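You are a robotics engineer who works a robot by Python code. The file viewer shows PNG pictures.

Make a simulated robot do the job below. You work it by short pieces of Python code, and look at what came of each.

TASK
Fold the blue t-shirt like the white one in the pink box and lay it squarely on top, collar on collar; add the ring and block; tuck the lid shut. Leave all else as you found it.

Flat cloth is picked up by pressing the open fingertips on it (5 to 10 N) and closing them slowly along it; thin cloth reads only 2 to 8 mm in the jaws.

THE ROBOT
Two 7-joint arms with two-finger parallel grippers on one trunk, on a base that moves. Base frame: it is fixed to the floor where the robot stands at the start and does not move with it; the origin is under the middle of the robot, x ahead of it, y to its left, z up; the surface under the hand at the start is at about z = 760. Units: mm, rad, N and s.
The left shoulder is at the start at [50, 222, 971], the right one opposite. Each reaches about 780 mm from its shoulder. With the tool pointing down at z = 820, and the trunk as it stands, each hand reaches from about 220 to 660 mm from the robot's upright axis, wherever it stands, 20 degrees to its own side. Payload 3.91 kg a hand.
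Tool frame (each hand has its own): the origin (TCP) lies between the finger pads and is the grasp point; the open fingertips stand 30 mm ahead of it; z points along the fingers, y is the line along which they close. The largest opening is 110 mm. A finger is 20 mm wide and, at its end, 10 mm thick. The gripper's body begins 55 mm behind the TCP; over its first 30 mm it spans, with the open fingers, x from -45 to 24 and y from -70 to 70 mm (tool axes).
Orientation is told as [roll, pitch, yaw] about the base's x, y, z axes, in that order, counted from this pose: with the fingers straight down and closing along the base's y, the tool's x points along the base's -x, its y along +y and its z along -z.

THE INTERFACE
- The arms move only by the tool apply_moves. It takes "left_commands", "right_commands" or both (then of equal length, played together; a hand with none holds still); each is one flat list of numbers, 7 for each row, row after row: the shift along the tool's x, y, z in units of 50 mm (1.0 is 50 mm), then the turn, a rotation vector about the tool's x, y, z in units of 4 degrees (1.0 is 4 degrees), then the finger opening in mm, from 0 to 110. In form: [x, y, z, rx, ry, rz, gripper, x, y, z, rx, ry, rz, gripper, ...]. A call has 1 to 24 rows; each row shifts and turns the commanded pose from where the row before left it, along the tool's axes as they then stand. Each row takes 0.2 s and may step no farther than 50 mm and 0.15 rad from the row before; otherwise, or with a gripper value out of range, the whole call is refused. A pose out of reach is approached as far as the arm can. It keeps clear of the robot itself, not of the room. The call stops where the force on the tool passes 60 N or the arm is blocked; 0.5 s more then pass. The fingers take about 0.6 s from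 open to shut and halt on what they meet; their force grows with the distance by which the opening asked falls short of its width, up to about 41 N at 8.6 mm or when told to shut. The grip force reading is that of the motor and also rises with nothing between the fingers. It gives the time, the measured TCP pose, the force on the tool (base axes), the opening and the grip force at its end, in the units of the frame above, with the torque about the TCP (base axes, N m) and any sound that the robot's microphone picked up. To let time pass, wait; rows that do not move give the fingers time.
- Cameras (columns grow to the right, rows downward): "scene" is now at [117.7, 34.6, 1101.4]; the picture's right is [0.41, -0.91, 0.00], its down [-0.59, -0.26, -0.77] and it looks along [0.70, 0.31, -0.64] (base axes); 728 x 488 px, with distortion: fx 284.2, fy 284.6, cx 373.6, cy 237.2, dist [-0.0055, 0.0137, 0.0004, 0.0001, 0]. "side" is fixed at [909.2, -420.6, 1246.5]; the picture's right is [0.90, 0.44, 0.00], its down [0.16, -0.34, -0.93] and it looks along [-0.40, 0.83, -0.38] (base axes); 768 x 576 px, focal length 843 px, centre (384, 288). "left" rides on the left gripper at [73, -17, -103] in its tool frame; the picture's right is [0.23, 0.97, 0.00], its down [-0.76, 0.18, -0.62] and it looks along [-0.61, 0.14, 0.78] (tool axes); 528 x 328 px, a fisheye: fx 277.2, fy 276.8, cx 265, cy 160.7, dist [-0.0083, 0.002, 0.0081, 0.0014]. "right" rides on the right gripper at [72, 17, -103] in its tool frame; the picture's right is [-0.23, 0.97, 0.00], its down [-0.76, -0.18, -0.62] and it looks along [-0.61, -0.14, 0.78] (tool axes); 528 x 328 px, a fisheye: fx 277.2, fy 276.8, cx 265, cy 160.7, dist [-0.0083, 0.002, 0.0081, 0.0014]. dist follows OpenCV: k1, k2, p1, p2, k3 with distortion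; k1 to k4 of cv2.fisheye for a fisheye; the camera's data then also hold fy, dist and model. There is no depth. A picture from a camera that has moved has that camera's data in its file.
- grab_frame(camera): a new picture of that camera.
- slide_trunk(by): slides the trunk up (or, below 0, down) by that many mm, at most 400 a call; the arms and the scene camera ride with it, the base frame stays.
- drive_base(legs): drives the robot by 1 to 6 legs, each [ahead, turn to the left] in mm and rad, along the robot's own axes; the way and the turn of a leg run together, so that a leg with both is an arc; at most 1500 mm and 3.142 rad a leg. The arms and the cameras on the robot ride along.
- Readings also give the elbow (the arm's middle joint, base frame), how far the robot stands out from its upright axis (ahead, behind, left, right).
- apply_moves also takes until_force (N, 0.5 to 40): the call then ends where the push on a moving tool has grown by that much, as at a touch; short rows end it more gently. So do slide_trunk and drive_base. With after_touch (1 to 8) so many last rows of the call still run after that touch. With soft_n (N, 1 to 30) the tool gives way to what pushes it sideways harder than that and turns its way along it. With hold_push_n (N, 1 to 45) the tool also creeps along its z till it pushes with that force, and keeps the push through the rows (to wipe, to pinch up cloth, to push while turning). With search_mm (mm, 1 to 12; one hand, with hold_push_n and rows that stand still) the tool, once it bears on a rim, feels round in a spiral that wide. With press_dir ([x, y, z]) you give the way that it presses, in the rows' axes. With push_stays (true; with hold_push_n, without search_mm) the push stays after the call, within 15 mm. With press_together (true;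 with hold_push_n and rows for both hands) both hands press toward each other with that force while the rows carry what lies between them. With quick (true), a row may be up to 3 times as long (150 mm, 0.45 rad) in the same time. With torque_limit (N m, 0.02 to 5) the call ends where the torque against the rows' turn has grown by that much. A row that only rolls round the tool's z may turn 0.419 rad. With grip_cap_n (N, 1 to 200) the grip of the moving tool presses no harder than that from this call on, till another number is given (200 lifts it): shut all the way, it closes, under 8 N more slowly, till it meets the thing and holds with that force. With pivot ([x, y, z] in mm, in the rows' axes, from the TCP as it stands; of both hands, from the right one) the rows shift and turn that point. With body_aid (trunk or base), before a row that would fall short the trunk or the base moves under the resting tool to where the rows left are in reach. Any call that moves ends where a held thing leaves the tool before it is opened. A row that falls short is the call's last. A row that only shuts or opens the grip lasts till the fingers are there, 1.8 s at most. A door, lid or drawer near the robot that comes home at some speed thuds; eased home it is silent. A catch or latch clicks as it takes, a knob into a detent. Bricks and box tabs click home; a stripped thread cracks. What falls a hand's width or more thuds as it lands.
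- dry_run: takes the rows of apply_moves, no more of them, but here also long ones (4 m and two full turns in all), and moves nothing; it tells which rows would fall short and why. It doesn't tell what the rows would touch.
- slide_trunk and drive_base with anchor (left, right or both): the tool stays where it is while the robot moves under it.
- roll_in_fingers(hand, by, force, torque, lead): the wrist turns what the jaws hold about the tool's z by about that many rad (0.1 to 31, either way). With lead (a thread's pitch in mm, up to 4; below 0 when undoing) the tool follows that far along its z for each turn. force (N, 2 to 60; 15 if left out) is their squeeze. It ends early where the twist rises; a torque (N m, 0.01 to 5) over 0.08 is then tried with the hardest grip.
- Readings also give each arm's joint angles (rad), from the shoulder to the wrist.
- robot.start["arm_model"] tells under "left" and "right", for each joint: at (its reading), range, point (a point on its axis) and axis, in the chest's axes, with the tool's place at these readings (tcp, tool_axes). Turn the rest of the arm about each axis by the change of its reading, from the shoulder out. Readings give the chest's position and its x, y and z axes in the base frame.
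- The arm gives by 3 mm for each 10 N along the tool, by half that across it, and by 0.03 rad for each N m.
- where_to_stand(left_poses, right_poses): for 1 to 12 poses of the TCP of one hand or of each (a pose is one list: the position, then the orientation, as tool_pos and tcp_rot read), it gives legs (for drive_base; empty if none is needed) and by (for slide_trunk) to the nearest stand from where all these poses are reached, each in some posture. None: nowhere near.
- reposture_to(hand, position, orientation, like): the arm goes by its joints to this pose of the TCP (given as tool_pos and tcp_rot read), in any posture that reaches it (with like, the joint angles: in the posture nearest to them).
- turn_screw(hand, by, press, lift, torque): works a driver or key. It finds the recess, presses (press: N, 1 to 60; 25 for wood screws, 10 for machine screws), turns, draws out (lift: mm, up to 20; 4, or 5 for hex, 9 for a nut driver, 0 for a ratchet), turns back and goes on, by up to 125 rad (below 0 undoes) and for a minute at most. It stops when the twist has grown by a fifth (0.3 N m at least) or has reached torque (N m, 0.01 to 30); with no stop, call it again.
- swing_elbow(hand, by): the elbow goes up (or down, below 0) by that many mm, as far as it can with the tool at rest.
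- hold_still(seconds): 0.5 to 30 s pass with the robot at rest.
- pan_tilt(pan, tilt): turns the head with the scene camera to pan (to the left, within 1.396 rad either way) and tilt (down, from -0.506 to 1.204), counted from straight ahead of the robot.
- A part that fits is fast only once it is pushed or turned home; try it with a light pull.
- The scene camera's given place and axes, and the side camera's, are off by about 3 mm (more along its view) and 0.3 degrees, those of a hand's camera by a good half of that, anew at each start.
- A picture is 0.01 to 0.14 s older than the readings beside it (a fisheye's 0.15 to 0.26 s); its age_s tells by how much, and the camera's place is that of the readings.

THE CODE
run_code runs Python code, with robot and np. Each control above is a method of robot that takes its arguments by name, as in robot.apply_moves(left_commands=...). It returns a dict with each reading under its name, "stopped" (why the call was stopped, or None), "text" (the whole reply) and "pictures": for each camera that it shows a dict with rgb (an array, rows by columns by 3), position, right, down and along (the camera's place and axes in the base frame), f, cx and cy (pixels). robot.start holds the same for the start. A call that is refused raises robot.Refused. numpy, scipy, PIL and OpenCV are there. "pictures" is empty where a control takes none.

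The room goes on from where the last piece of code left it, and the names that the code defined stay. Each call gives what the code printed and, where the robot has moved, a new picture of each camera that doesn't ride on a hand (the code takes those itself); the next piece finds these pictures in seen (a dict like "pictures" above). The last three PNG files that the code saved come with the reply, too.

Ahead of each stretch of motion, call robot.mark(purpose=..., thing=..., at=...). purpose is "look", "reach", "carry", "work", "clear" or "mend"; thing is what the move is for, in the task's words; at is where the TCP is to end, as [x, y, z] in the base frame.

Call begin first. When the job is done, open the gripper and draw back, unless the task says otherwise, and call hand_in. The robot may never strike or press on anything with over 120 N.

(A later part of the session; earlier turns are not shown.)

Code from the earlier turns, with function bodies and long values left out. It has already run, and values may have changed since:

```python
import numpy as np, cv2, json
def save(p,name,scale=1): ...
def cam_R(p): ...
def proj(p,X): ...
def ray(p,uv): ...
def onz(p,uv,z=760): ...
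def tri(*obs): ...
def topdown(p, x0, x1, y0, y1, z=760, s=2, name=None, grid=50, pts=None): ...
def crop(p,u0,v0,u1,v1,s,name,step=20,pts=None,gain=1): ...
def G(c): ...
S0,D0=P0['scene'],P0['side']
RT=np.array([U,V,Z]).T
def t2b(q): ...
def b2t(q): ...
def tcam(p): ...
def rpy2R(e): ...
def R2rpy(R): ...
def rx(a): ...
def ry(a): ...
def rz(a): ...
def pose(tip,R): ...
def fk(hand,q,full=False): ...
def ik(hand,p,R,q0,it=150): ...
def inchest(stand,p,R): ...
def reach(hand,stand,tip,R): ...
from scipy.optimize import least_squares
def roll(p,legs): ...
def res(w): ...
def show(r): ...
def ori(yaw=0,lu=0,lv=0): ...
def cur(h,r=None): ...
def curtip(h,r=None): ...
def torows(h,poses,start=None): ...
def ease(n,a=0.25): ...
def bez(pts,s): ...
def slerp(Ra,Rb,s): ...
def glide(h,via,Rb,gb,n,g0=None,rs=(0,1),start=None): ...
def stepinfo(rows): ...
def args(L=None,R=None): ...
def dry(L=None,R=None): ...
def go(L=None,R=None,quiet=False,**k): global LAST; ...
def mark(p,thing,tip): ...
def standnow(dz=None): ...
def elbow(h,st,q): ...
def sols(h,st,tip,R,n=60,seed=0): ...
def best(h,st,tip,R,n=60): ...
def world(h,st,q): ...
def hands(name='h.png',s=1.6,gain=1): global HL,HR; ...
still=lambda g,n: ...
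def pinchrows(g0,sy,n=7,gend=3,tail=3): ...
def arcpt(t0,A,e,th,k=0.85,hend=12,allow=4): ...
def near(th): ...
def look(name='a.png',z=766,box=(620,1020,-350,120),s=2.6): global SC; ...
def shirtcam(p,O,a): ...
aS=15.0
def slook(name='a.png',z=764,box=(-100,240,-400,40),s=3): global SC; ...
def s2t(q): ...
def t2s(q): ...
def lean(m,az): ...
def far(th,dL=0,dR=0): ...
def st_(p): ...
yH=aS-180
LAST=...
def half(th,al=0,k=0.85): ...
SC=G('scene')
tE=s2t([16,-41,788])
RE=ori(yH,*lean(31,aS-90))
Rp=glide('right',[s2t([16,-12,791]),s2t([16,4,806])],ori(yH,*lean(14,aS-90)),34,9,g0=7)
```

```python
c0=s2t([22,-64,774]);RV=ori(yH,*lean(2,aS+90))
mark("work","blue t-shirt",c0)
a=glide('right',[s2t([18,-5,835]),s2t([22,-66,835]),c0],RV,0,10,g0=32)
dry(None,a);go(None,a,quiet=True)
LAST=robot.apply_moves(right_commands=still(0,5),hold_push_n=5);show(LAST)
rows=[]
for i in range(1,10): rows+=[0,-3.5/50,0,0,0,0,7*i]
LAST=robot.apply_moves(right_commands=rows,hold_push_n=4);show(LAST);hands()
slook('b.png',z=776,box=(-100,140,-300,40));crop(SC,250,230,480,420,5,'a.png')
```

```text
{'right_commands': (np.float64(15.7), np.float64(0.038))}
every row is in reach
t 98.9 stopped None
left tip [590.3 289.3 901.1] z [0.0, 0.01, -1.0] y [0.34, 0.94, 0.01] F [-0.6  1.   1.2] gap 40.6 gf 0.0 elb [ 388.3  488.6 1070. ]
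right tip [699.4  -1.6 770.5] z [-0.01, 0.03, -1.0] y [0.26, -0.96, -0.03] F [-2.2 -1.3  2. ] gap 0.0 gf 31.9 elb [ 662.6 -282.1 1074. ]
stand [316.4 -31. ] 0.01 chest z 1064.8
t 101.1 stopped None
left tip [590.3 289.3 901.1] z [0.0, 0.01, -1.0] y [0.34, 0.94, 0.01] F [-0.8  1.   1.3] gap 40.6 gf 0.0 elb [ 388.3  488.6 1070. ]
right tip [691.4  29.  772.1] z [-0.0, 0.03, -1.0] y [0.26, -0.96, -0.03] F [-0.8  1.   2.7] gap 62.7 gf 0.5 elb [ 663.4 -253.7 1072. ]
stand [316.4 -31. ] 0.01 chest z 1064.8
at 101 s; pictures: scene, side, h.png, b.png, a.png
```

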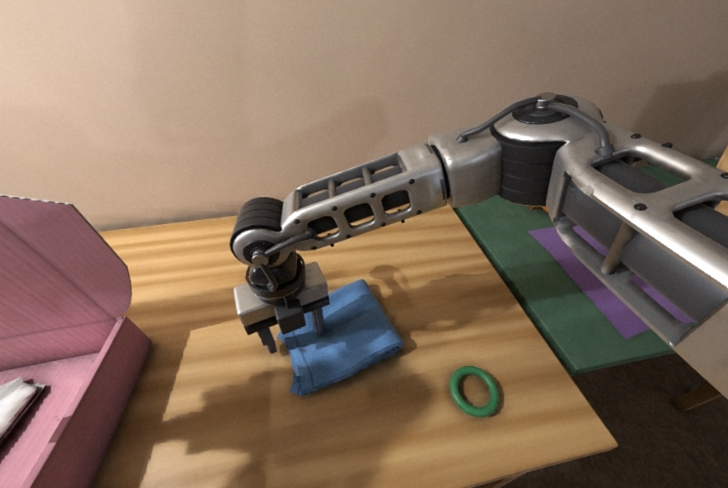

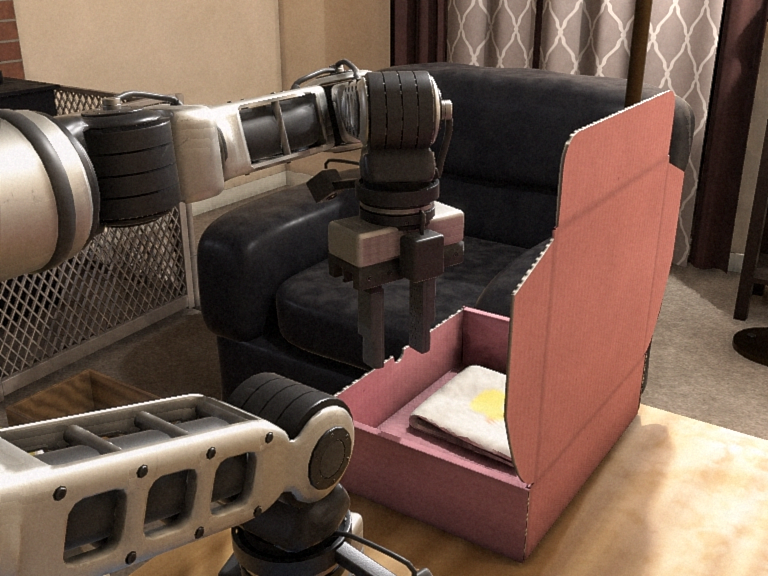

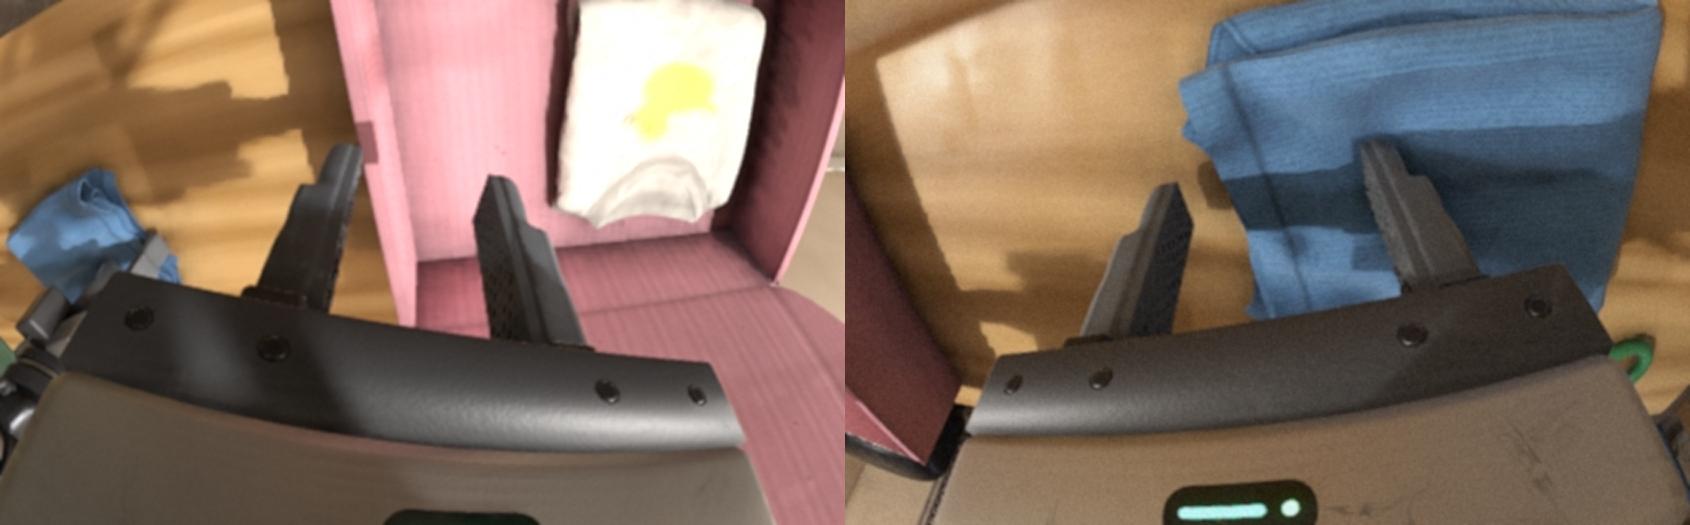

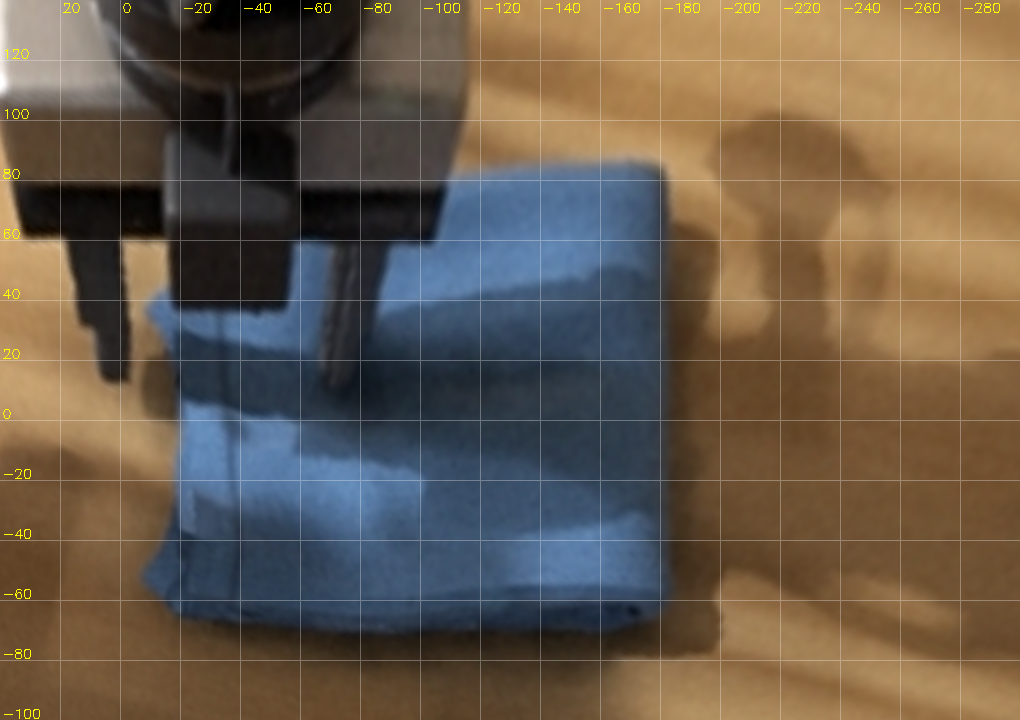

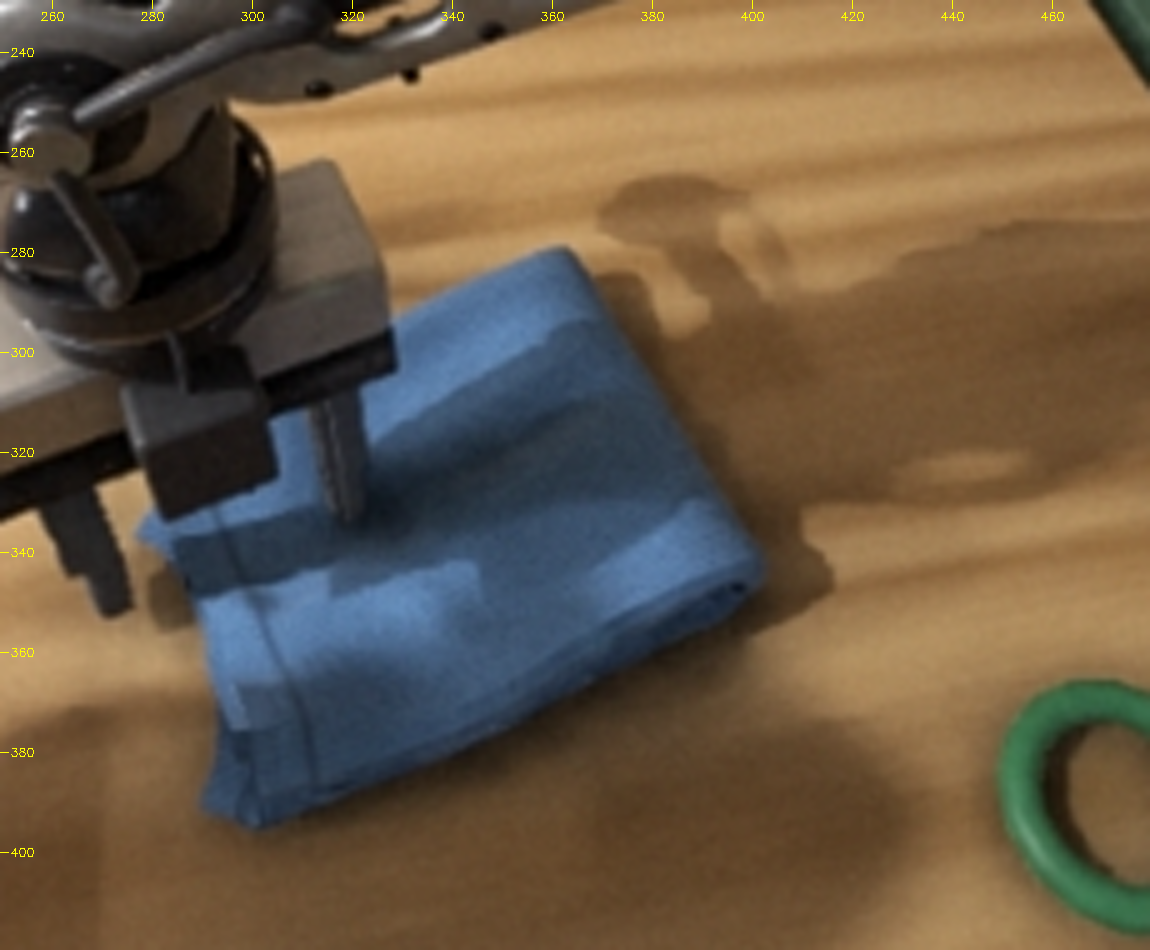

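```python
tR=curtip('right');pR,RR=cur('right');yv=b2t(RR[:,1]);pin0=tR+yv*(31.4+5);print(pin0,t2s(pin0))
corn=np.array([s2t([n,y,0]) for n,y in [(-66,-181),(80,-181),(78,-30),(40,-7),(-50,-7),(-66,-20)]])
dA=-105;pin1=np.array([817,-62,pin0[2]])
def rot_path(e):
    M=rz(dA*e);p=pin0+(pin1-pin0)*e+np.array([0,-25,0])*np.sin(np.pi*e)
    return M,p
dmin=1e9
for e in np.linspace(0,1,21):
    M,p=rot_path(e);c=(corn-pin0)@M.T+p
    dmin=min(dmin,-cv2.pointPolygonTest(c[:,:2].astype(np.float32),(831.,98.),True))
print('to block centre',dmin,c[:,:2])
Rp=[]
for e in ease(22):
    M,p=rot_path(e);Rp.append((p+M@(tR-pin0),RT@M@RT.T@RR,63))
dry(None,Rp)
st=standnow()
for n,tip,R in [('clamp',[715,-47,778],ori(-90,52)),('hang',[740,-20,1030],ori(-70,10)),('mid',[660,200,1035],ori(10,5)),('over',[685,446,1035],ori(90,20)),('end',[566,446,797],ori(90,30))]:
    print(n);best('left',st,tip,R,30)
```

```text
[701.   -6.1 770.9] [ 22.8 -69.3 770.9]
to block centre 64.60936323082758 [[ 705.3   26.8]
 [ 705.3 -119.2]
 [ 856.3 -117.2]
 [ 879.3  -79.2]
 [ 879.3   10.8]
 [ 866.3   26.8]]
{'right_commands': (np.float64(13.3), np.float64(0.111))}
every row is in reach
clamp
   m0.18 [1.21, 0.16, -1.86, 2.07, 0.25, -1.82, 0.35] elb [641.1 220.9 954.6]
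   m0.15 [-0.16, -0.25, -0.79, 2.07, 2.32, 1.33, 2.09] elb [333.2 103.2 781.6]
hang
   m0.28 [1.99, 0.28, -1.47, 1.6, 1.81, -1.73, 0.13] elb [ 631.6  253.1 1184.4]
   m0.11 [2.74, -0.06, -2.46, 1.6, -0.35, 1.08, 2.71] elb [ 494.6  162.1 1332.2]
mid
   m0.17 [-0.18, 2.39, 0.57, 2.07, -0.79, 1.35, -2.21] elb [ 421.5  385.5 1284. ]
   m0.15 [-0.16, 2.41, 0.55, 2.07, 2.37, -1.34, 0.92] elb [ 418.8  381.4 1288.2]
   m0.06 [1.93, 1.02, -1.29, 2.07, -1.17, 1.94, -1.82] elb [ 524.9  434.2 1131.4]
   m0.06 [1.93, 1.02, -1.28, 2.07, 1.97, -1.95, 1.32] elb [ 525.5  434.  1130.7]
over
   m0.32 [2.64, -0.08, 2.01, 1.8, -2.26, -1.14, 0.17] elb [ 515.9  185.1 1322.3]
   m0.18 [1.35, 1.59, -0.73, 1.8, -1.5, 1.83, -1.34] elb [ 376.2  488.9 1077.6]
   m0.16 [-0.57, 1.56, 1.2, 1.8, -1.51, 1.85, -1.34] elb [ 379.4  488.9 1073.1]
   m0.10 [2.87, 1.59, -2.23, 1.8, 1.62, -1.85, 1.8] elb [ 380.3  488.9 1072. ]
end
   m0.23 [0.36, 2.28, -1.34, 2.28, -2.27, 0.02, -0.72] elb [ 306.8  429.5 1234.1]
   m0.23 [1.82, 0.23, 1.97, 2.28, 1.99, 1.5, 2.13] elb [ 643.6  277.9 1128.8]
   m0.23 [2.36, 0.48, 2.06, 2.28, -1.34, -0.96, -1.2] elb [ 553.3  343.5 1239.3]
   m0.23 [0.33, 2.28, -1.33, 2.28, -0.54, -0.01, -2.45] elb [ 311.   428.7 1236.6]
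at 101 s; pictures: scene, side
```

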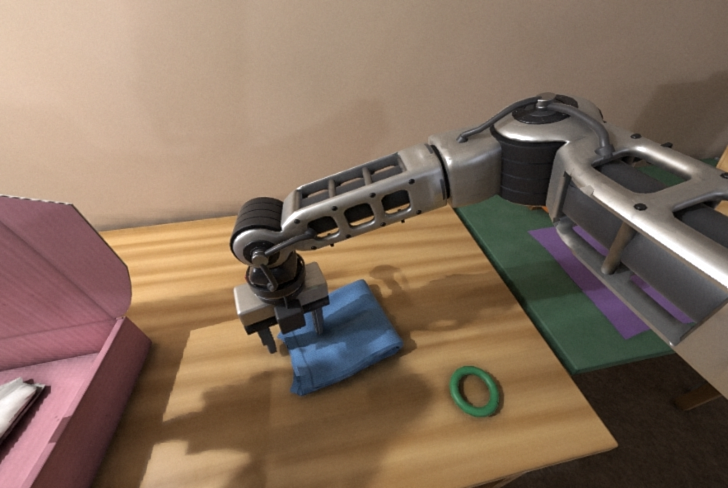

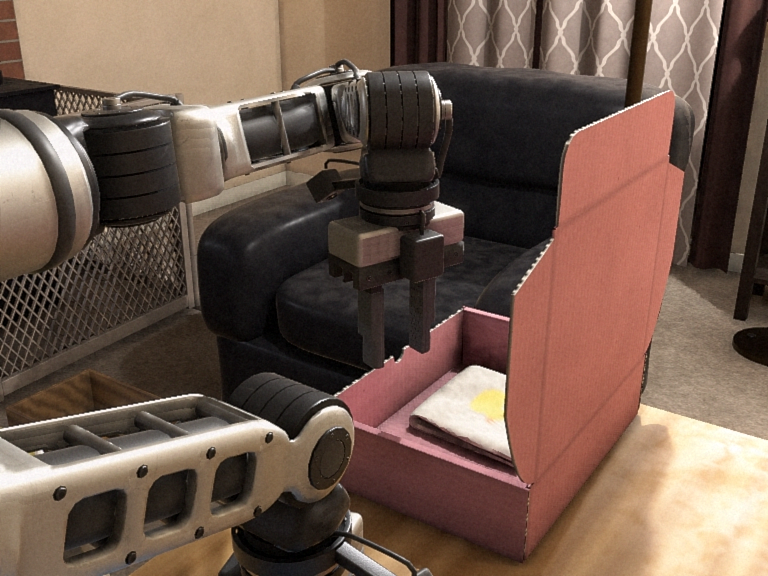

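```python
TILT=52;sT,cT=np.sin(np.radians(TILT)),np.cos(np.radians(TILT))
RC=ori(yH,*lean(TILT,aS+90))
def clamp_tip(ylead,g,zlow=762.3,n=7): return s2t([n,ylead+g/2*cT,zlow+(g/2+10)*sT])
tR=curtip('right');tL=curtip('left')
pre=clamp_tip(-198,42,765)
mark("reach","blue t-shirt",pre)
Rp=glide('right',[tR+[0,0,90],s2t([7,-150,880]),s2t([7,-225,830]),pre],RC,42,18)
pinL=s2t([7,-92,800])
Lp=glide('left',[[620,120,900],[pinL[0],pinL[1],880],pinL],ori(aS-90),50,15)
Lp=[(tL,cur('left')[1],40)]*5+Lp;Rp=Rp+[Rp[-1]]*2
dry(Lp,Rp);go(Lp,Rp);hands()
slook('b.png',z=774,box=(-100,140,-300,40));crop(SC,280,230,480,420,5,'a.png')
```

```text
{'left_commands': (np.float64(33.4), np.float64(0.086)), 'right_commands': (np.float64(20.3), np.float64(0.065))}
every row is in reach
t 106.1 stopped None
left tip [690.3 -32.3 800.2] z [-0.01, -0.0, -1.0] y [0.97, 0.26, -0.01] F [-0.9 -0.3  1.4] gap 49.6 gf 0.1 elb [ 655.3  254.8 1035. ]
right tip [ 715.  -121.6  788.1] z [-0.2, 0.76, -0.61] y [0.16, -0.59, -0.79] F [-3.2 -1.1 -1. ] gap 43.7 gf 0.0 elb [ 549.2 -475.2  988. ]
stand [316.4 -31. ] 0.01 chest z 1065.3
at 106 s; pictures: scene, side, h.png, b.png, a.png
```

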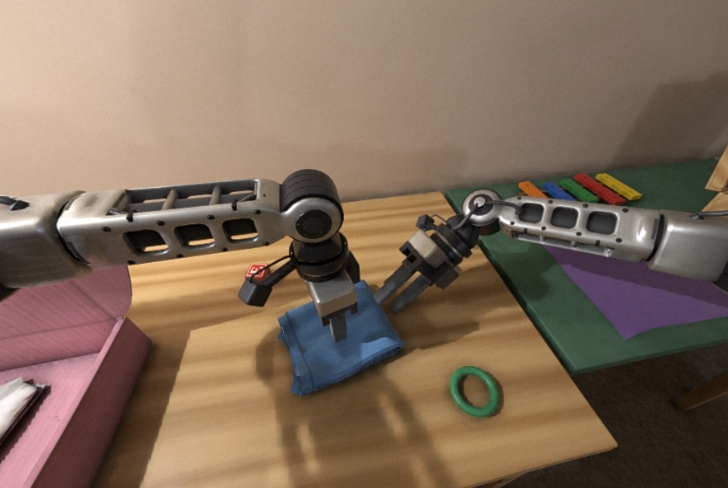

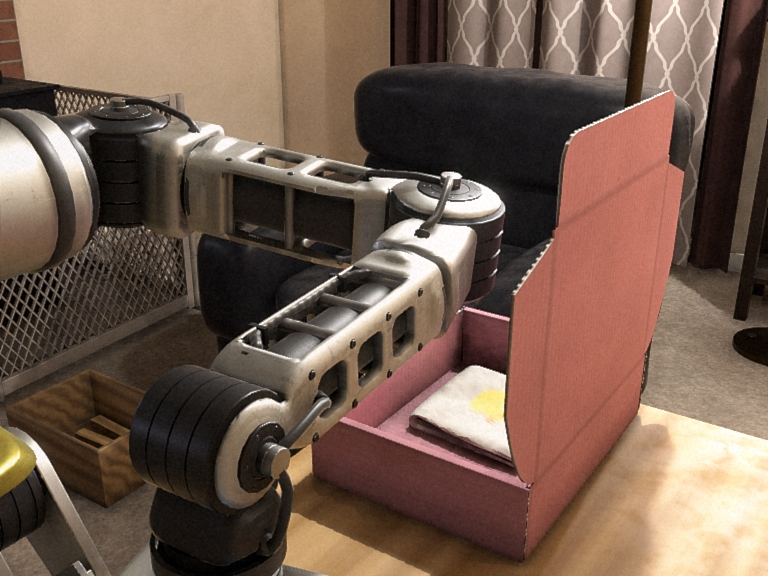

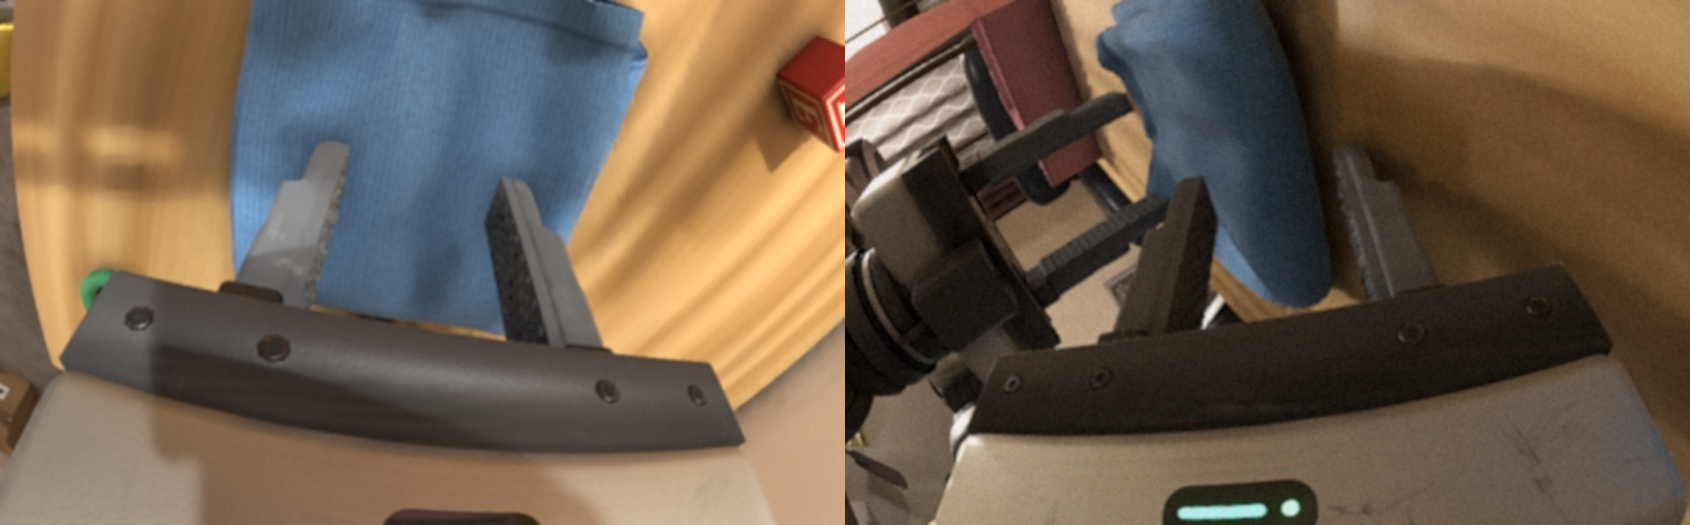

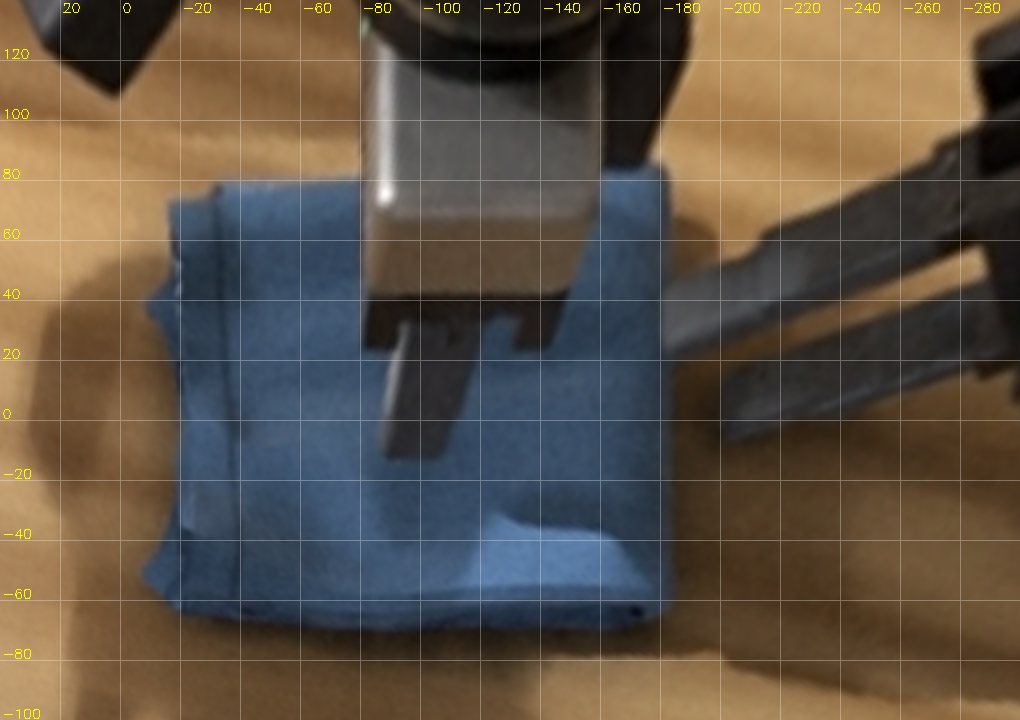

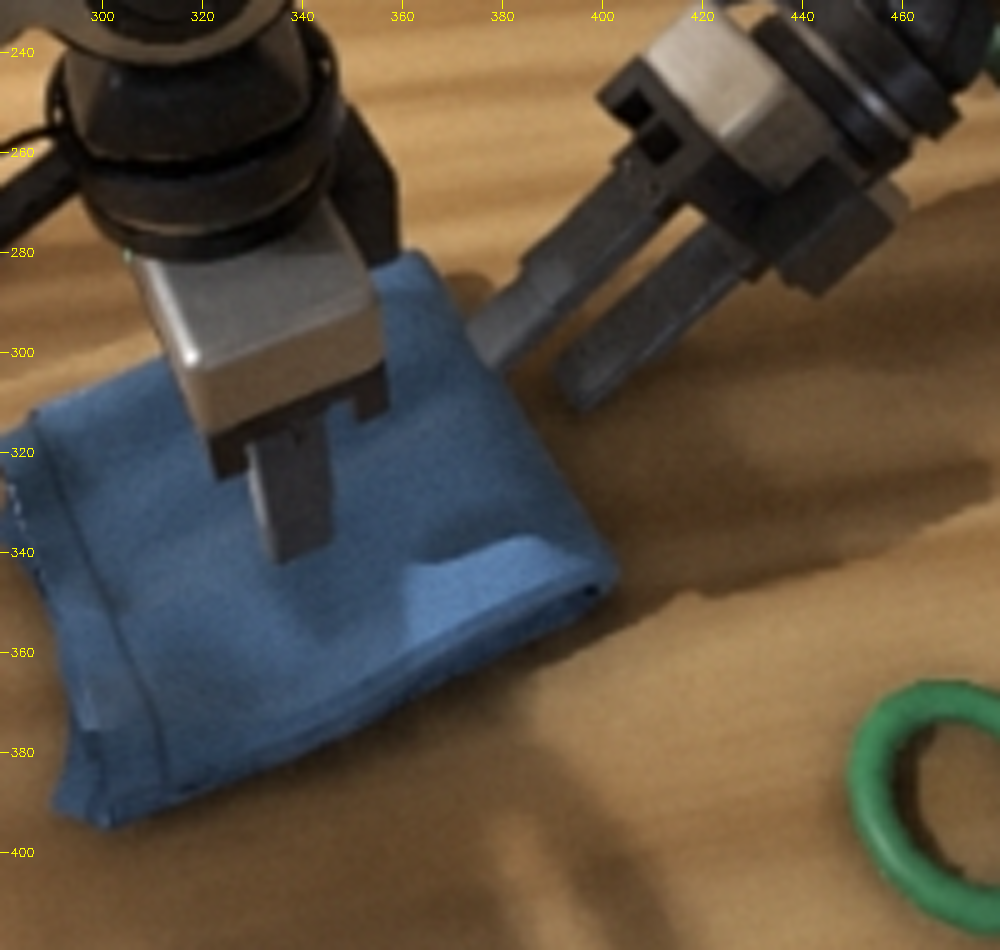

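```python
pinL=s2t([7,-92,775])
t1=clamp_tip(-192,43.7,761.6);t2=clamp_tip(-166,43.7,761.6)
a=glide('right',[t1],RC,43.7,5,g0=43.7);b=glide('right',[t2],RC,43.7,6,g0=43.7,start=st_(a[-1]))
la=glide('left',[pinL],ori(aS-90),50,5,g0=50)
go(la+[la[-1]]*6,a+b);hands(gain=1.3)
SC=G('scene');crop(SC,280,230,480,420,5,'a.png')
```

```text
t 108.6 stopped None
left tip [691.5 -32.3 775.9] z [0.0, 0.0, -1.0] y [0.97, 0.26, 0.0] F [0.2 0.7 2.8] gap 49.6 gf 0.0 elb [ 654.7  251.7 1023. ]
right tip [707.4 -90.1 786.7] z [-0.2, 0.76, -0.61] y [0.16, -0.59, -0.79] F [-4.4 -1.5 -0.2] gap 43.7 gf 0.1 elb [ 559.8 -464.5  983. ]
stand [316.4 -31. ] 0.01 chest z 1065.3
at 109 s; pictures: scene, side, h.png, a.png
```

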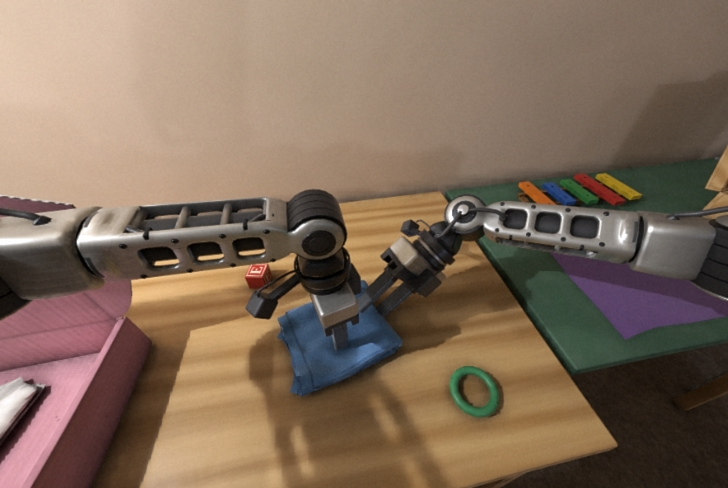

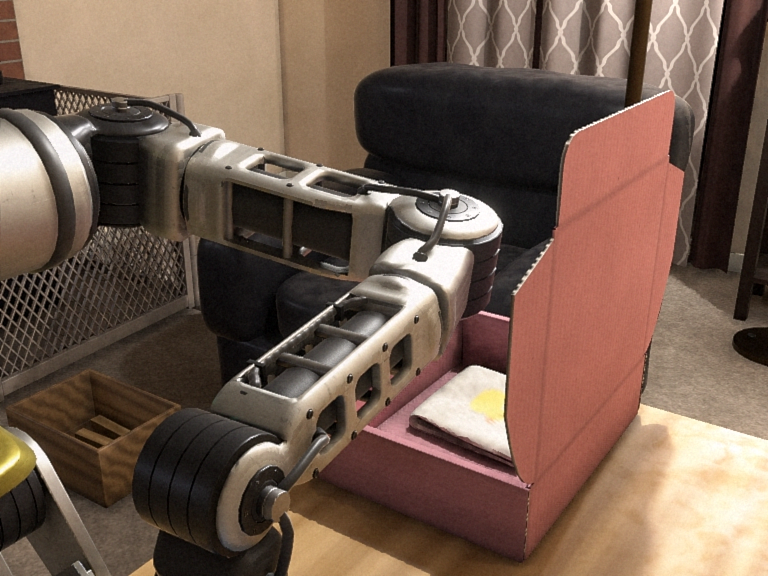

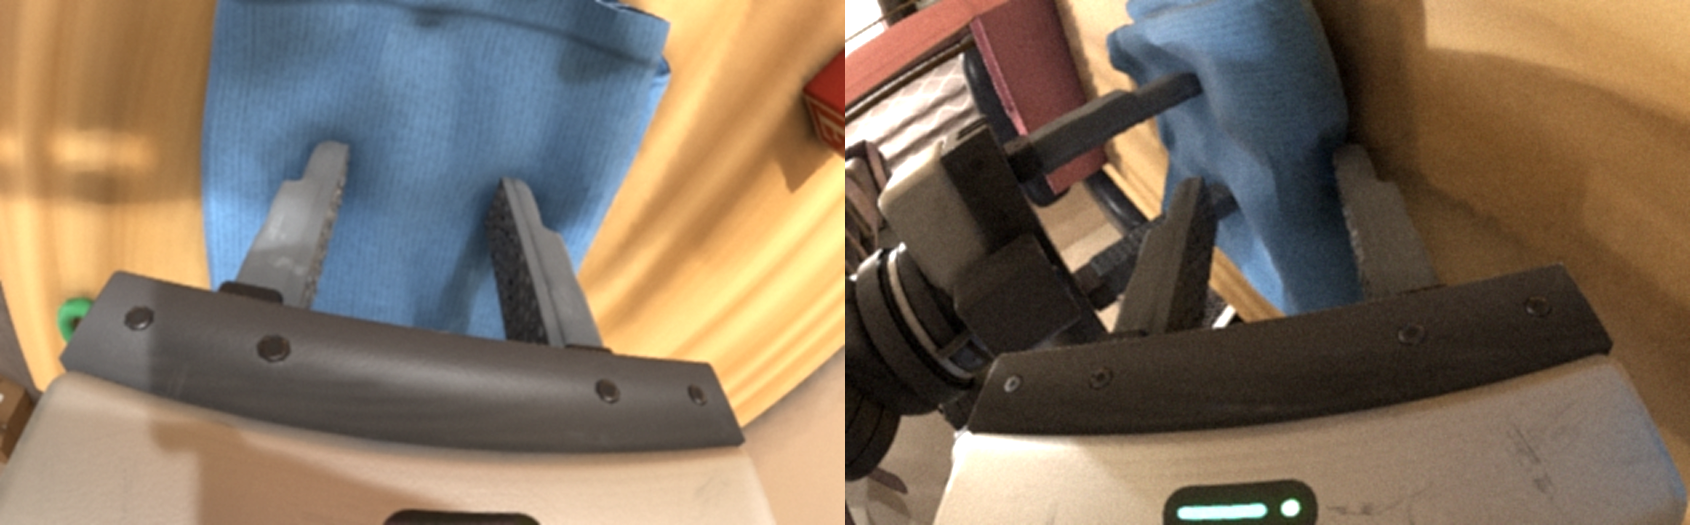

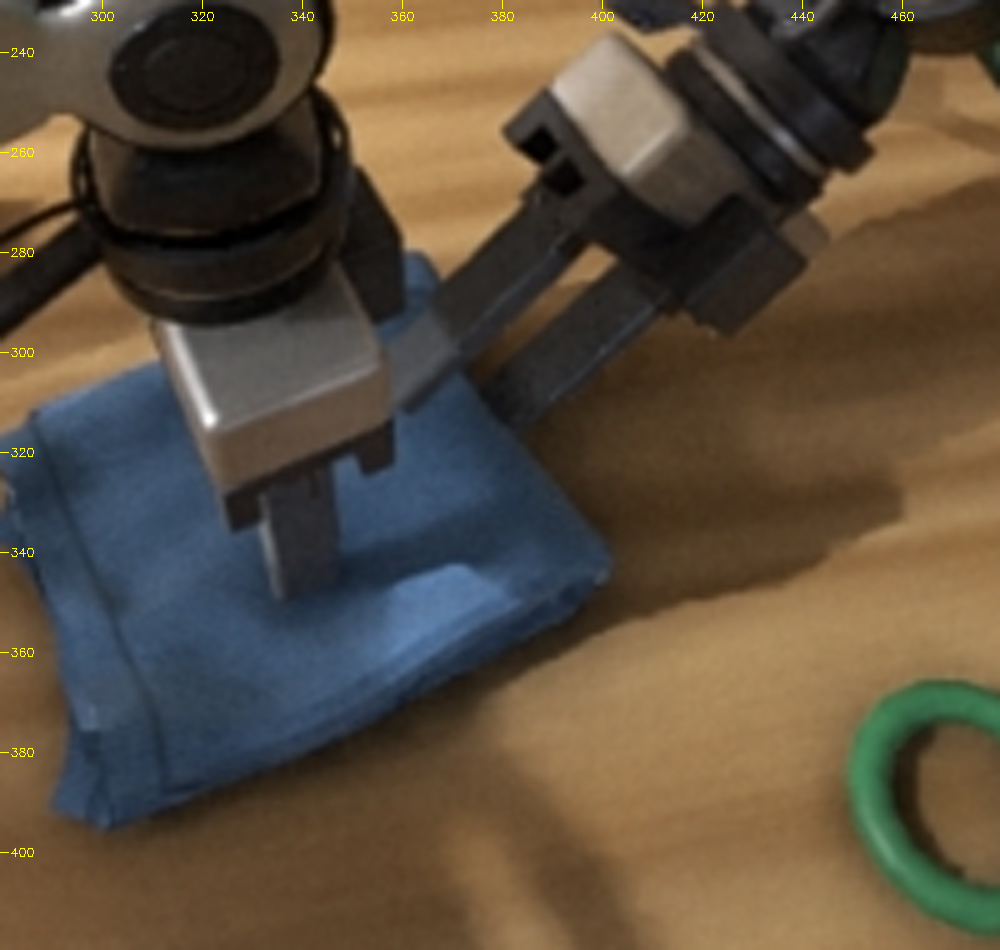

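```python
rows=[]
for i in range(1,9): rows+=[0,(43.7-9)/2/8/50,0,0,0,0,43.7*(1-i/8)]
LAST=robot.apply_moves(right_commands=rows+still(0,3));show(LAST);hands(gain=1.3)
SC=G('scene');crop(SC,280,230,480,420,5,'a.png')
```

```text
t 110.9 stopped None
left tip [691.4 -32.4 775.9] z [0.0, 0.0, -1.0] y [0.97, 0.26, 0.0] F [0.2 0.5 2.7] gap 49.5 gf 0.1 elb [ 654.7  251.7 1023. ]
right tip [ 709.8 -100.7  773.3] z [-0.2, 0.76, -0.61] y [0.16, -0.59, -0.79] F [-2.9 -0.7  0.9] gap 3.6 gf 40.9 elb [ 556.  -466.1  978. ]
stand [316.4 -31. ] 0.01 chest z 1065.3
at 111 s; pictures: scene, side, h.png, a.png
```

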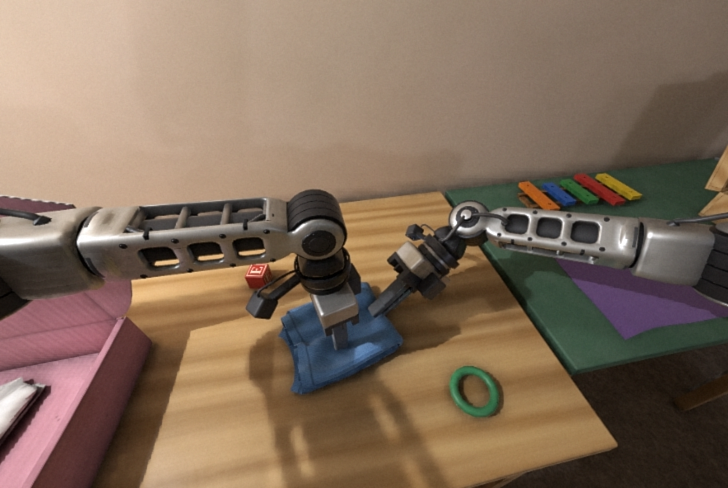

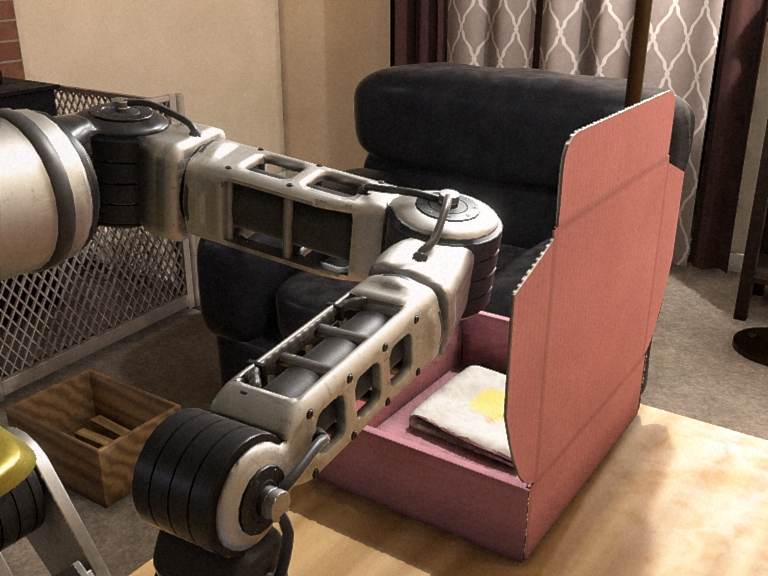

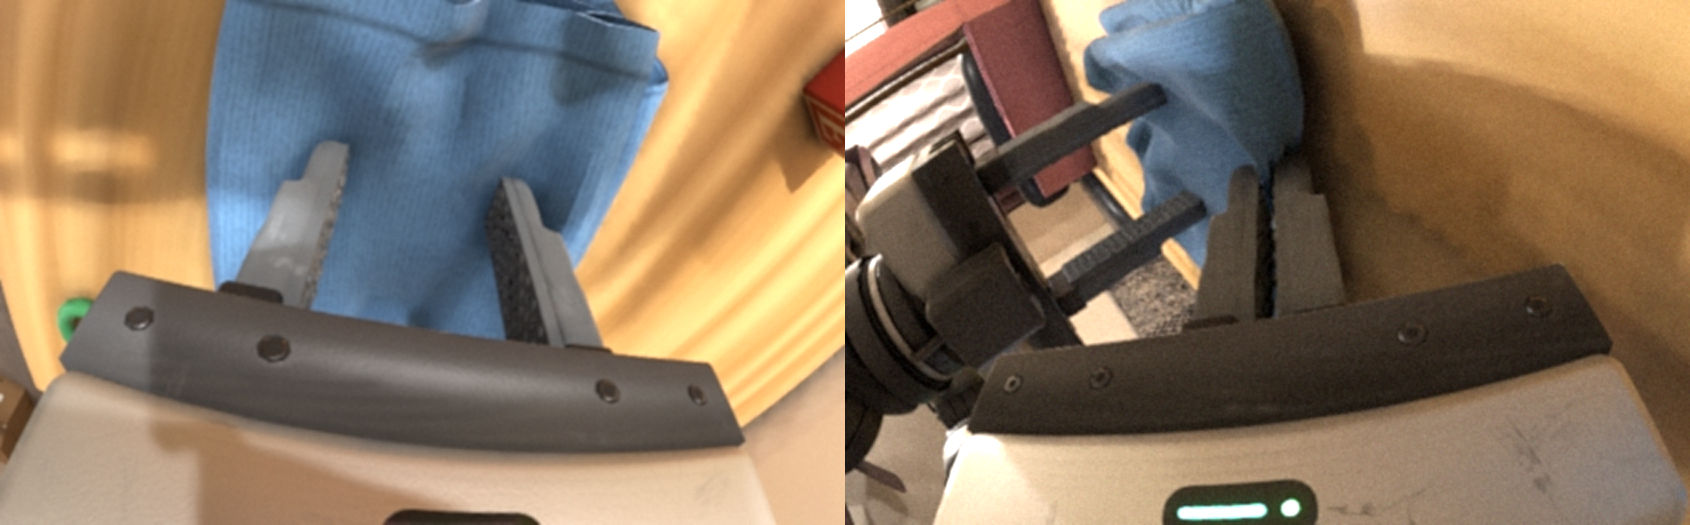

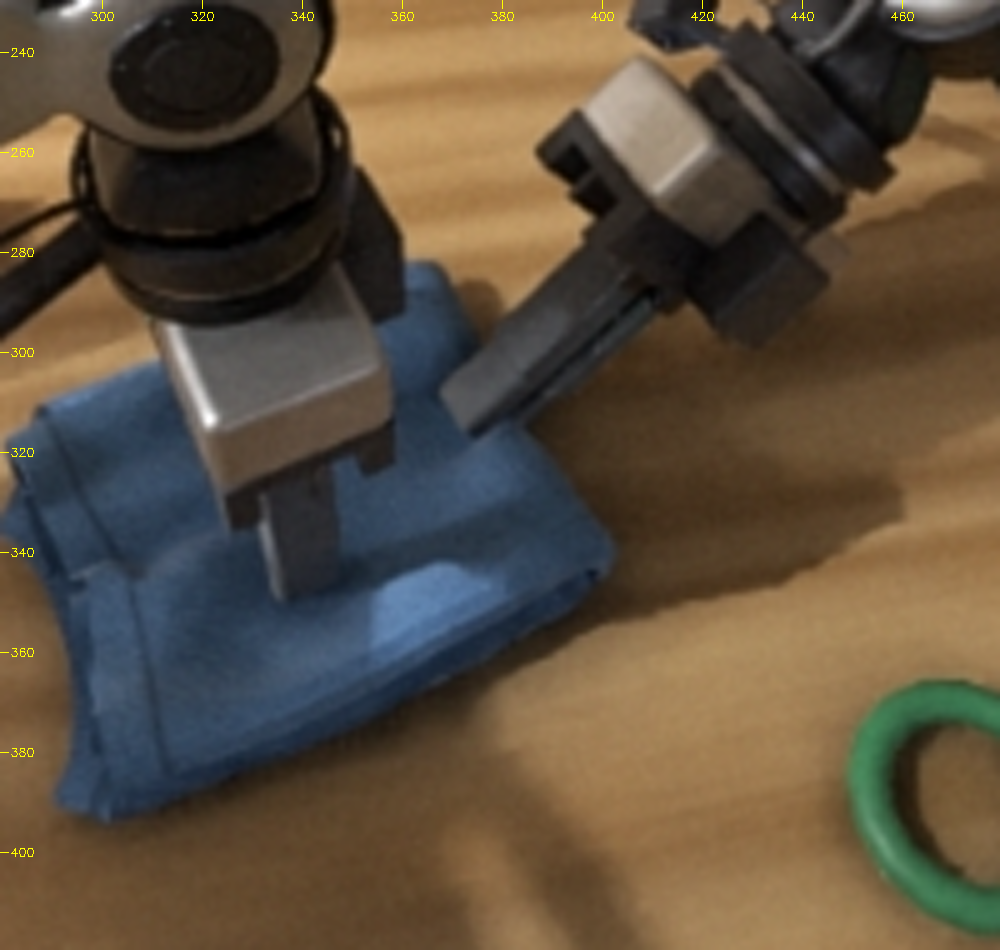

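```python
tL,tR=curtip('left'),curtip('right')
mark("carry","blue t-shirt",s2t([7,-105,985]))
Lp=glide('left',[tL+[0,0,60],[640,80,880],[590,190,910]],ori(-30),50,13)
Rp=glide('right',[s2t([7,-160,850]),s2t([7,-115,920]),s2t([7,-105,985])],ori(yH,*lean(5,aS+90)),0,18,g0=0,rs=(0.25,1))
Lp=Lp+[Lp[-1]]*10;Rp=[(tR,cur('right')[1],0)]*5+Rp
dry(Lp,Rp);go(Lp,Rp);hands(gain=1.2)
SC=G('scene');crop(SC,200,60,500,400,3,'a.png')
```

```text
{'left_commands': (np.float64(30.0), np.float64(0.081)), 'right_commands': (np.float64(18.6), np.float64(0.082))}
every row is in reach
t 116.1 stopped None
left tip [589.4 190.1 909.3] z [0.0, -0.0, -1.0] y [0.5, 0.87, -0.0] F [-0.9  0.1  0.5] gap 49.6 gf 0.0 elb [ 494.9  459.2 1080. ]
right tip [694.1 -44.2 984.9] z [-0.02, 0.08, -1.0] y [0.26, -0.96, -0.08] F [-2.  -0.9  1.6] gap 3.6 gf 41.6 elb [ 627.1 -341.1 1179. ]
stand [316.4 -31. ] 0.01 chest z 1065.2
at 118 s; pictures: scene, side, h.png, a.png
```

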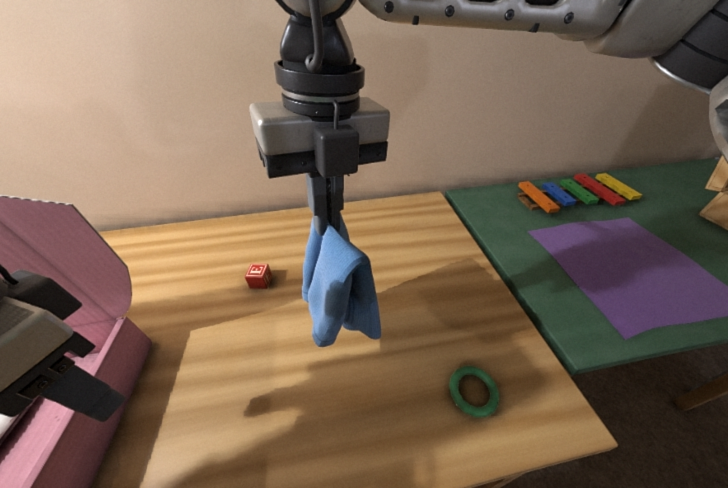

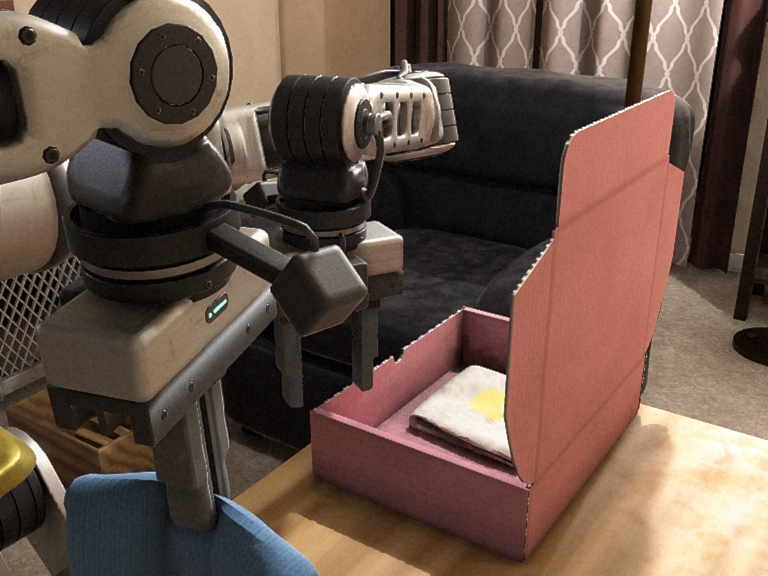

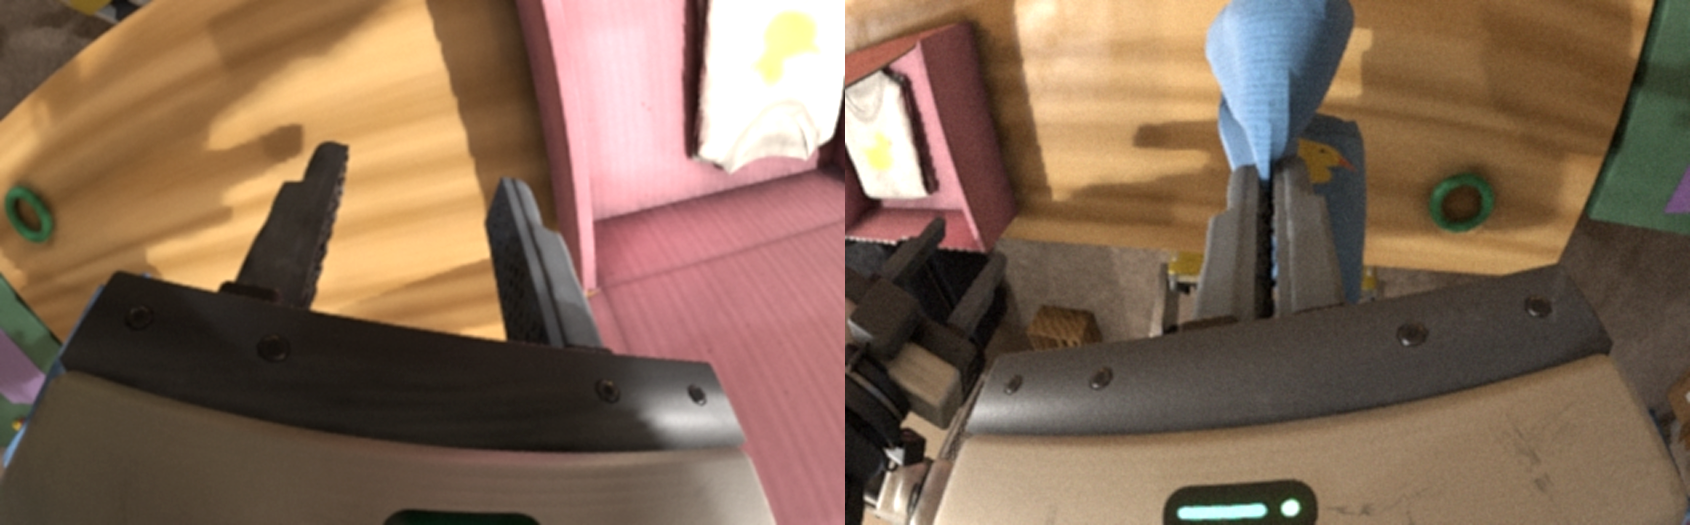

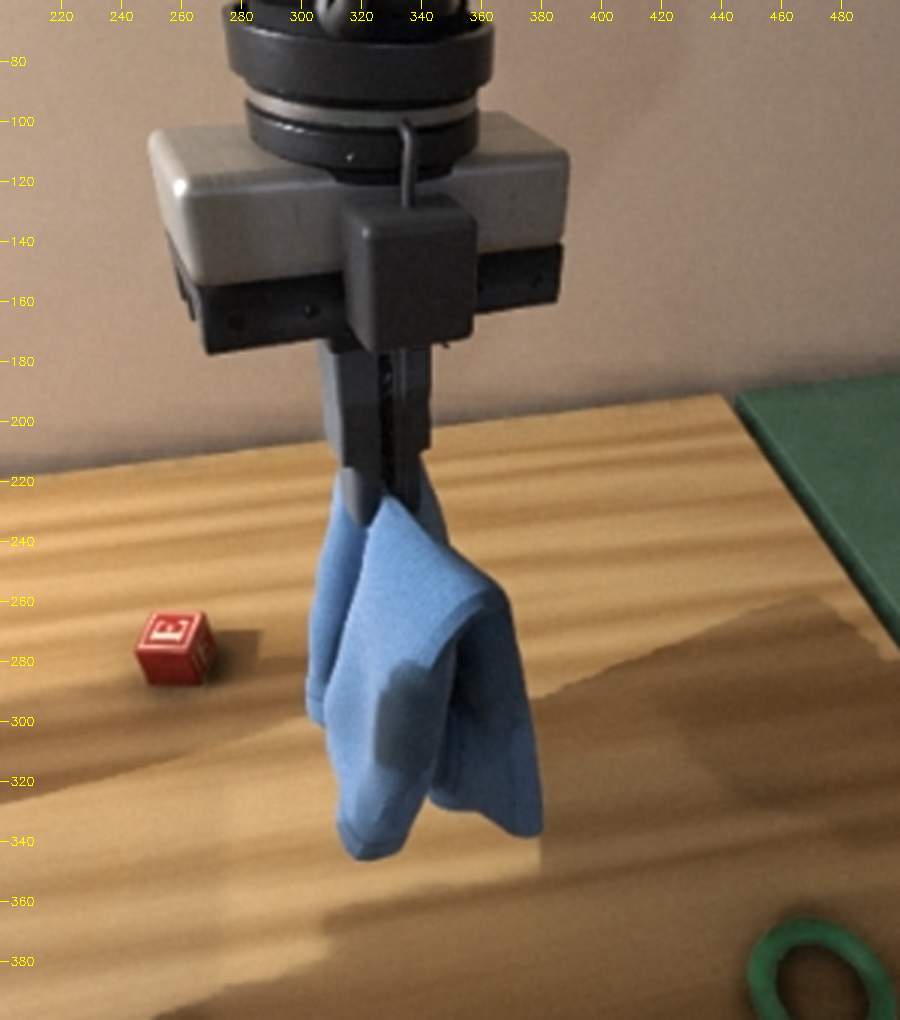

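```python
print('lamp',onz(tcam(S0),[(279,300),(250,305),(275,322)],10))
print('chair floor',onz(tcam(S0),[(203,303),(130,365),(40,420)],30))
print('chair side',onz(tcam(D0),[(240,432),(305,450)],20))
print('gate',onz(tcam(D0),[(195,318),(5,385)],0))
obs={'legR':(500,-326,20),'legL':(498,527,20)}
def clear(tr,hx=290,hy=236):
    out={}
    for k,(a,b,r_) in obs.items():
        d=[]
        for x,y,h in tr:
            dx=(a-x)*np.cos(h)+(b-y)*np.sin(h);dy=-(a-x)*np.sin(h)+(b-y)*np.cos(h)
            d.append(np.hypot(max(0,dx-270,-dx-hx),max(0,abs(dy)-hy))-r_)
        out[k]=round(min(d))
    return out
p0=(316.4,-31,0.0)
def mk(w): return [[-190,np.radians(35)],[0,np.radians(w[0]-35)],[w[1],0],[w[2],-np.radians(w[0])]]
def res(w):
    e=roll(p0,mk([w[0],w[1],110]))[-1];return [e[0]-185,e[1]-400]
w=least_squares(res,[85,400]).x;legs=mk([w[0],w[1],110]);tr=roll(p0,legs);print(w,legs,tr[49::50],clear(tr))
```

```text
lamp [[578.8 882.2  10. ]
 [485.8 974.5  10. ]
 [485.  807.   10. ]]
chair floor [[ 370.3 1149.    30. ]
 [  53.1 1115.2   30. ]
 [-180.1 1160.    30. ]]
chair side [[-472.7 1124.5   20. ]
 [-271.4 1155.9   20. ]]
gate [[-1160.7  1618.2     0. ]
 [-1273.    939.3     0. ]]
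[ 92.9 416.5] [[-190, np.float64(0.6108652381980153)], [0, np.float64(1.009857981629213)], [np.float64(416.50802881367224), 0], [110, np.float64(-1.6207232198272283)]] [[138.  -87.3   0.6]
 [138.  -87.3   1.6]
 [117.2 328.7   1.6]
 [185.  400.    0. ]] {'legR': 41, 'legL': 23}
at 118 s; pictures: none, as the robot has not moved
```

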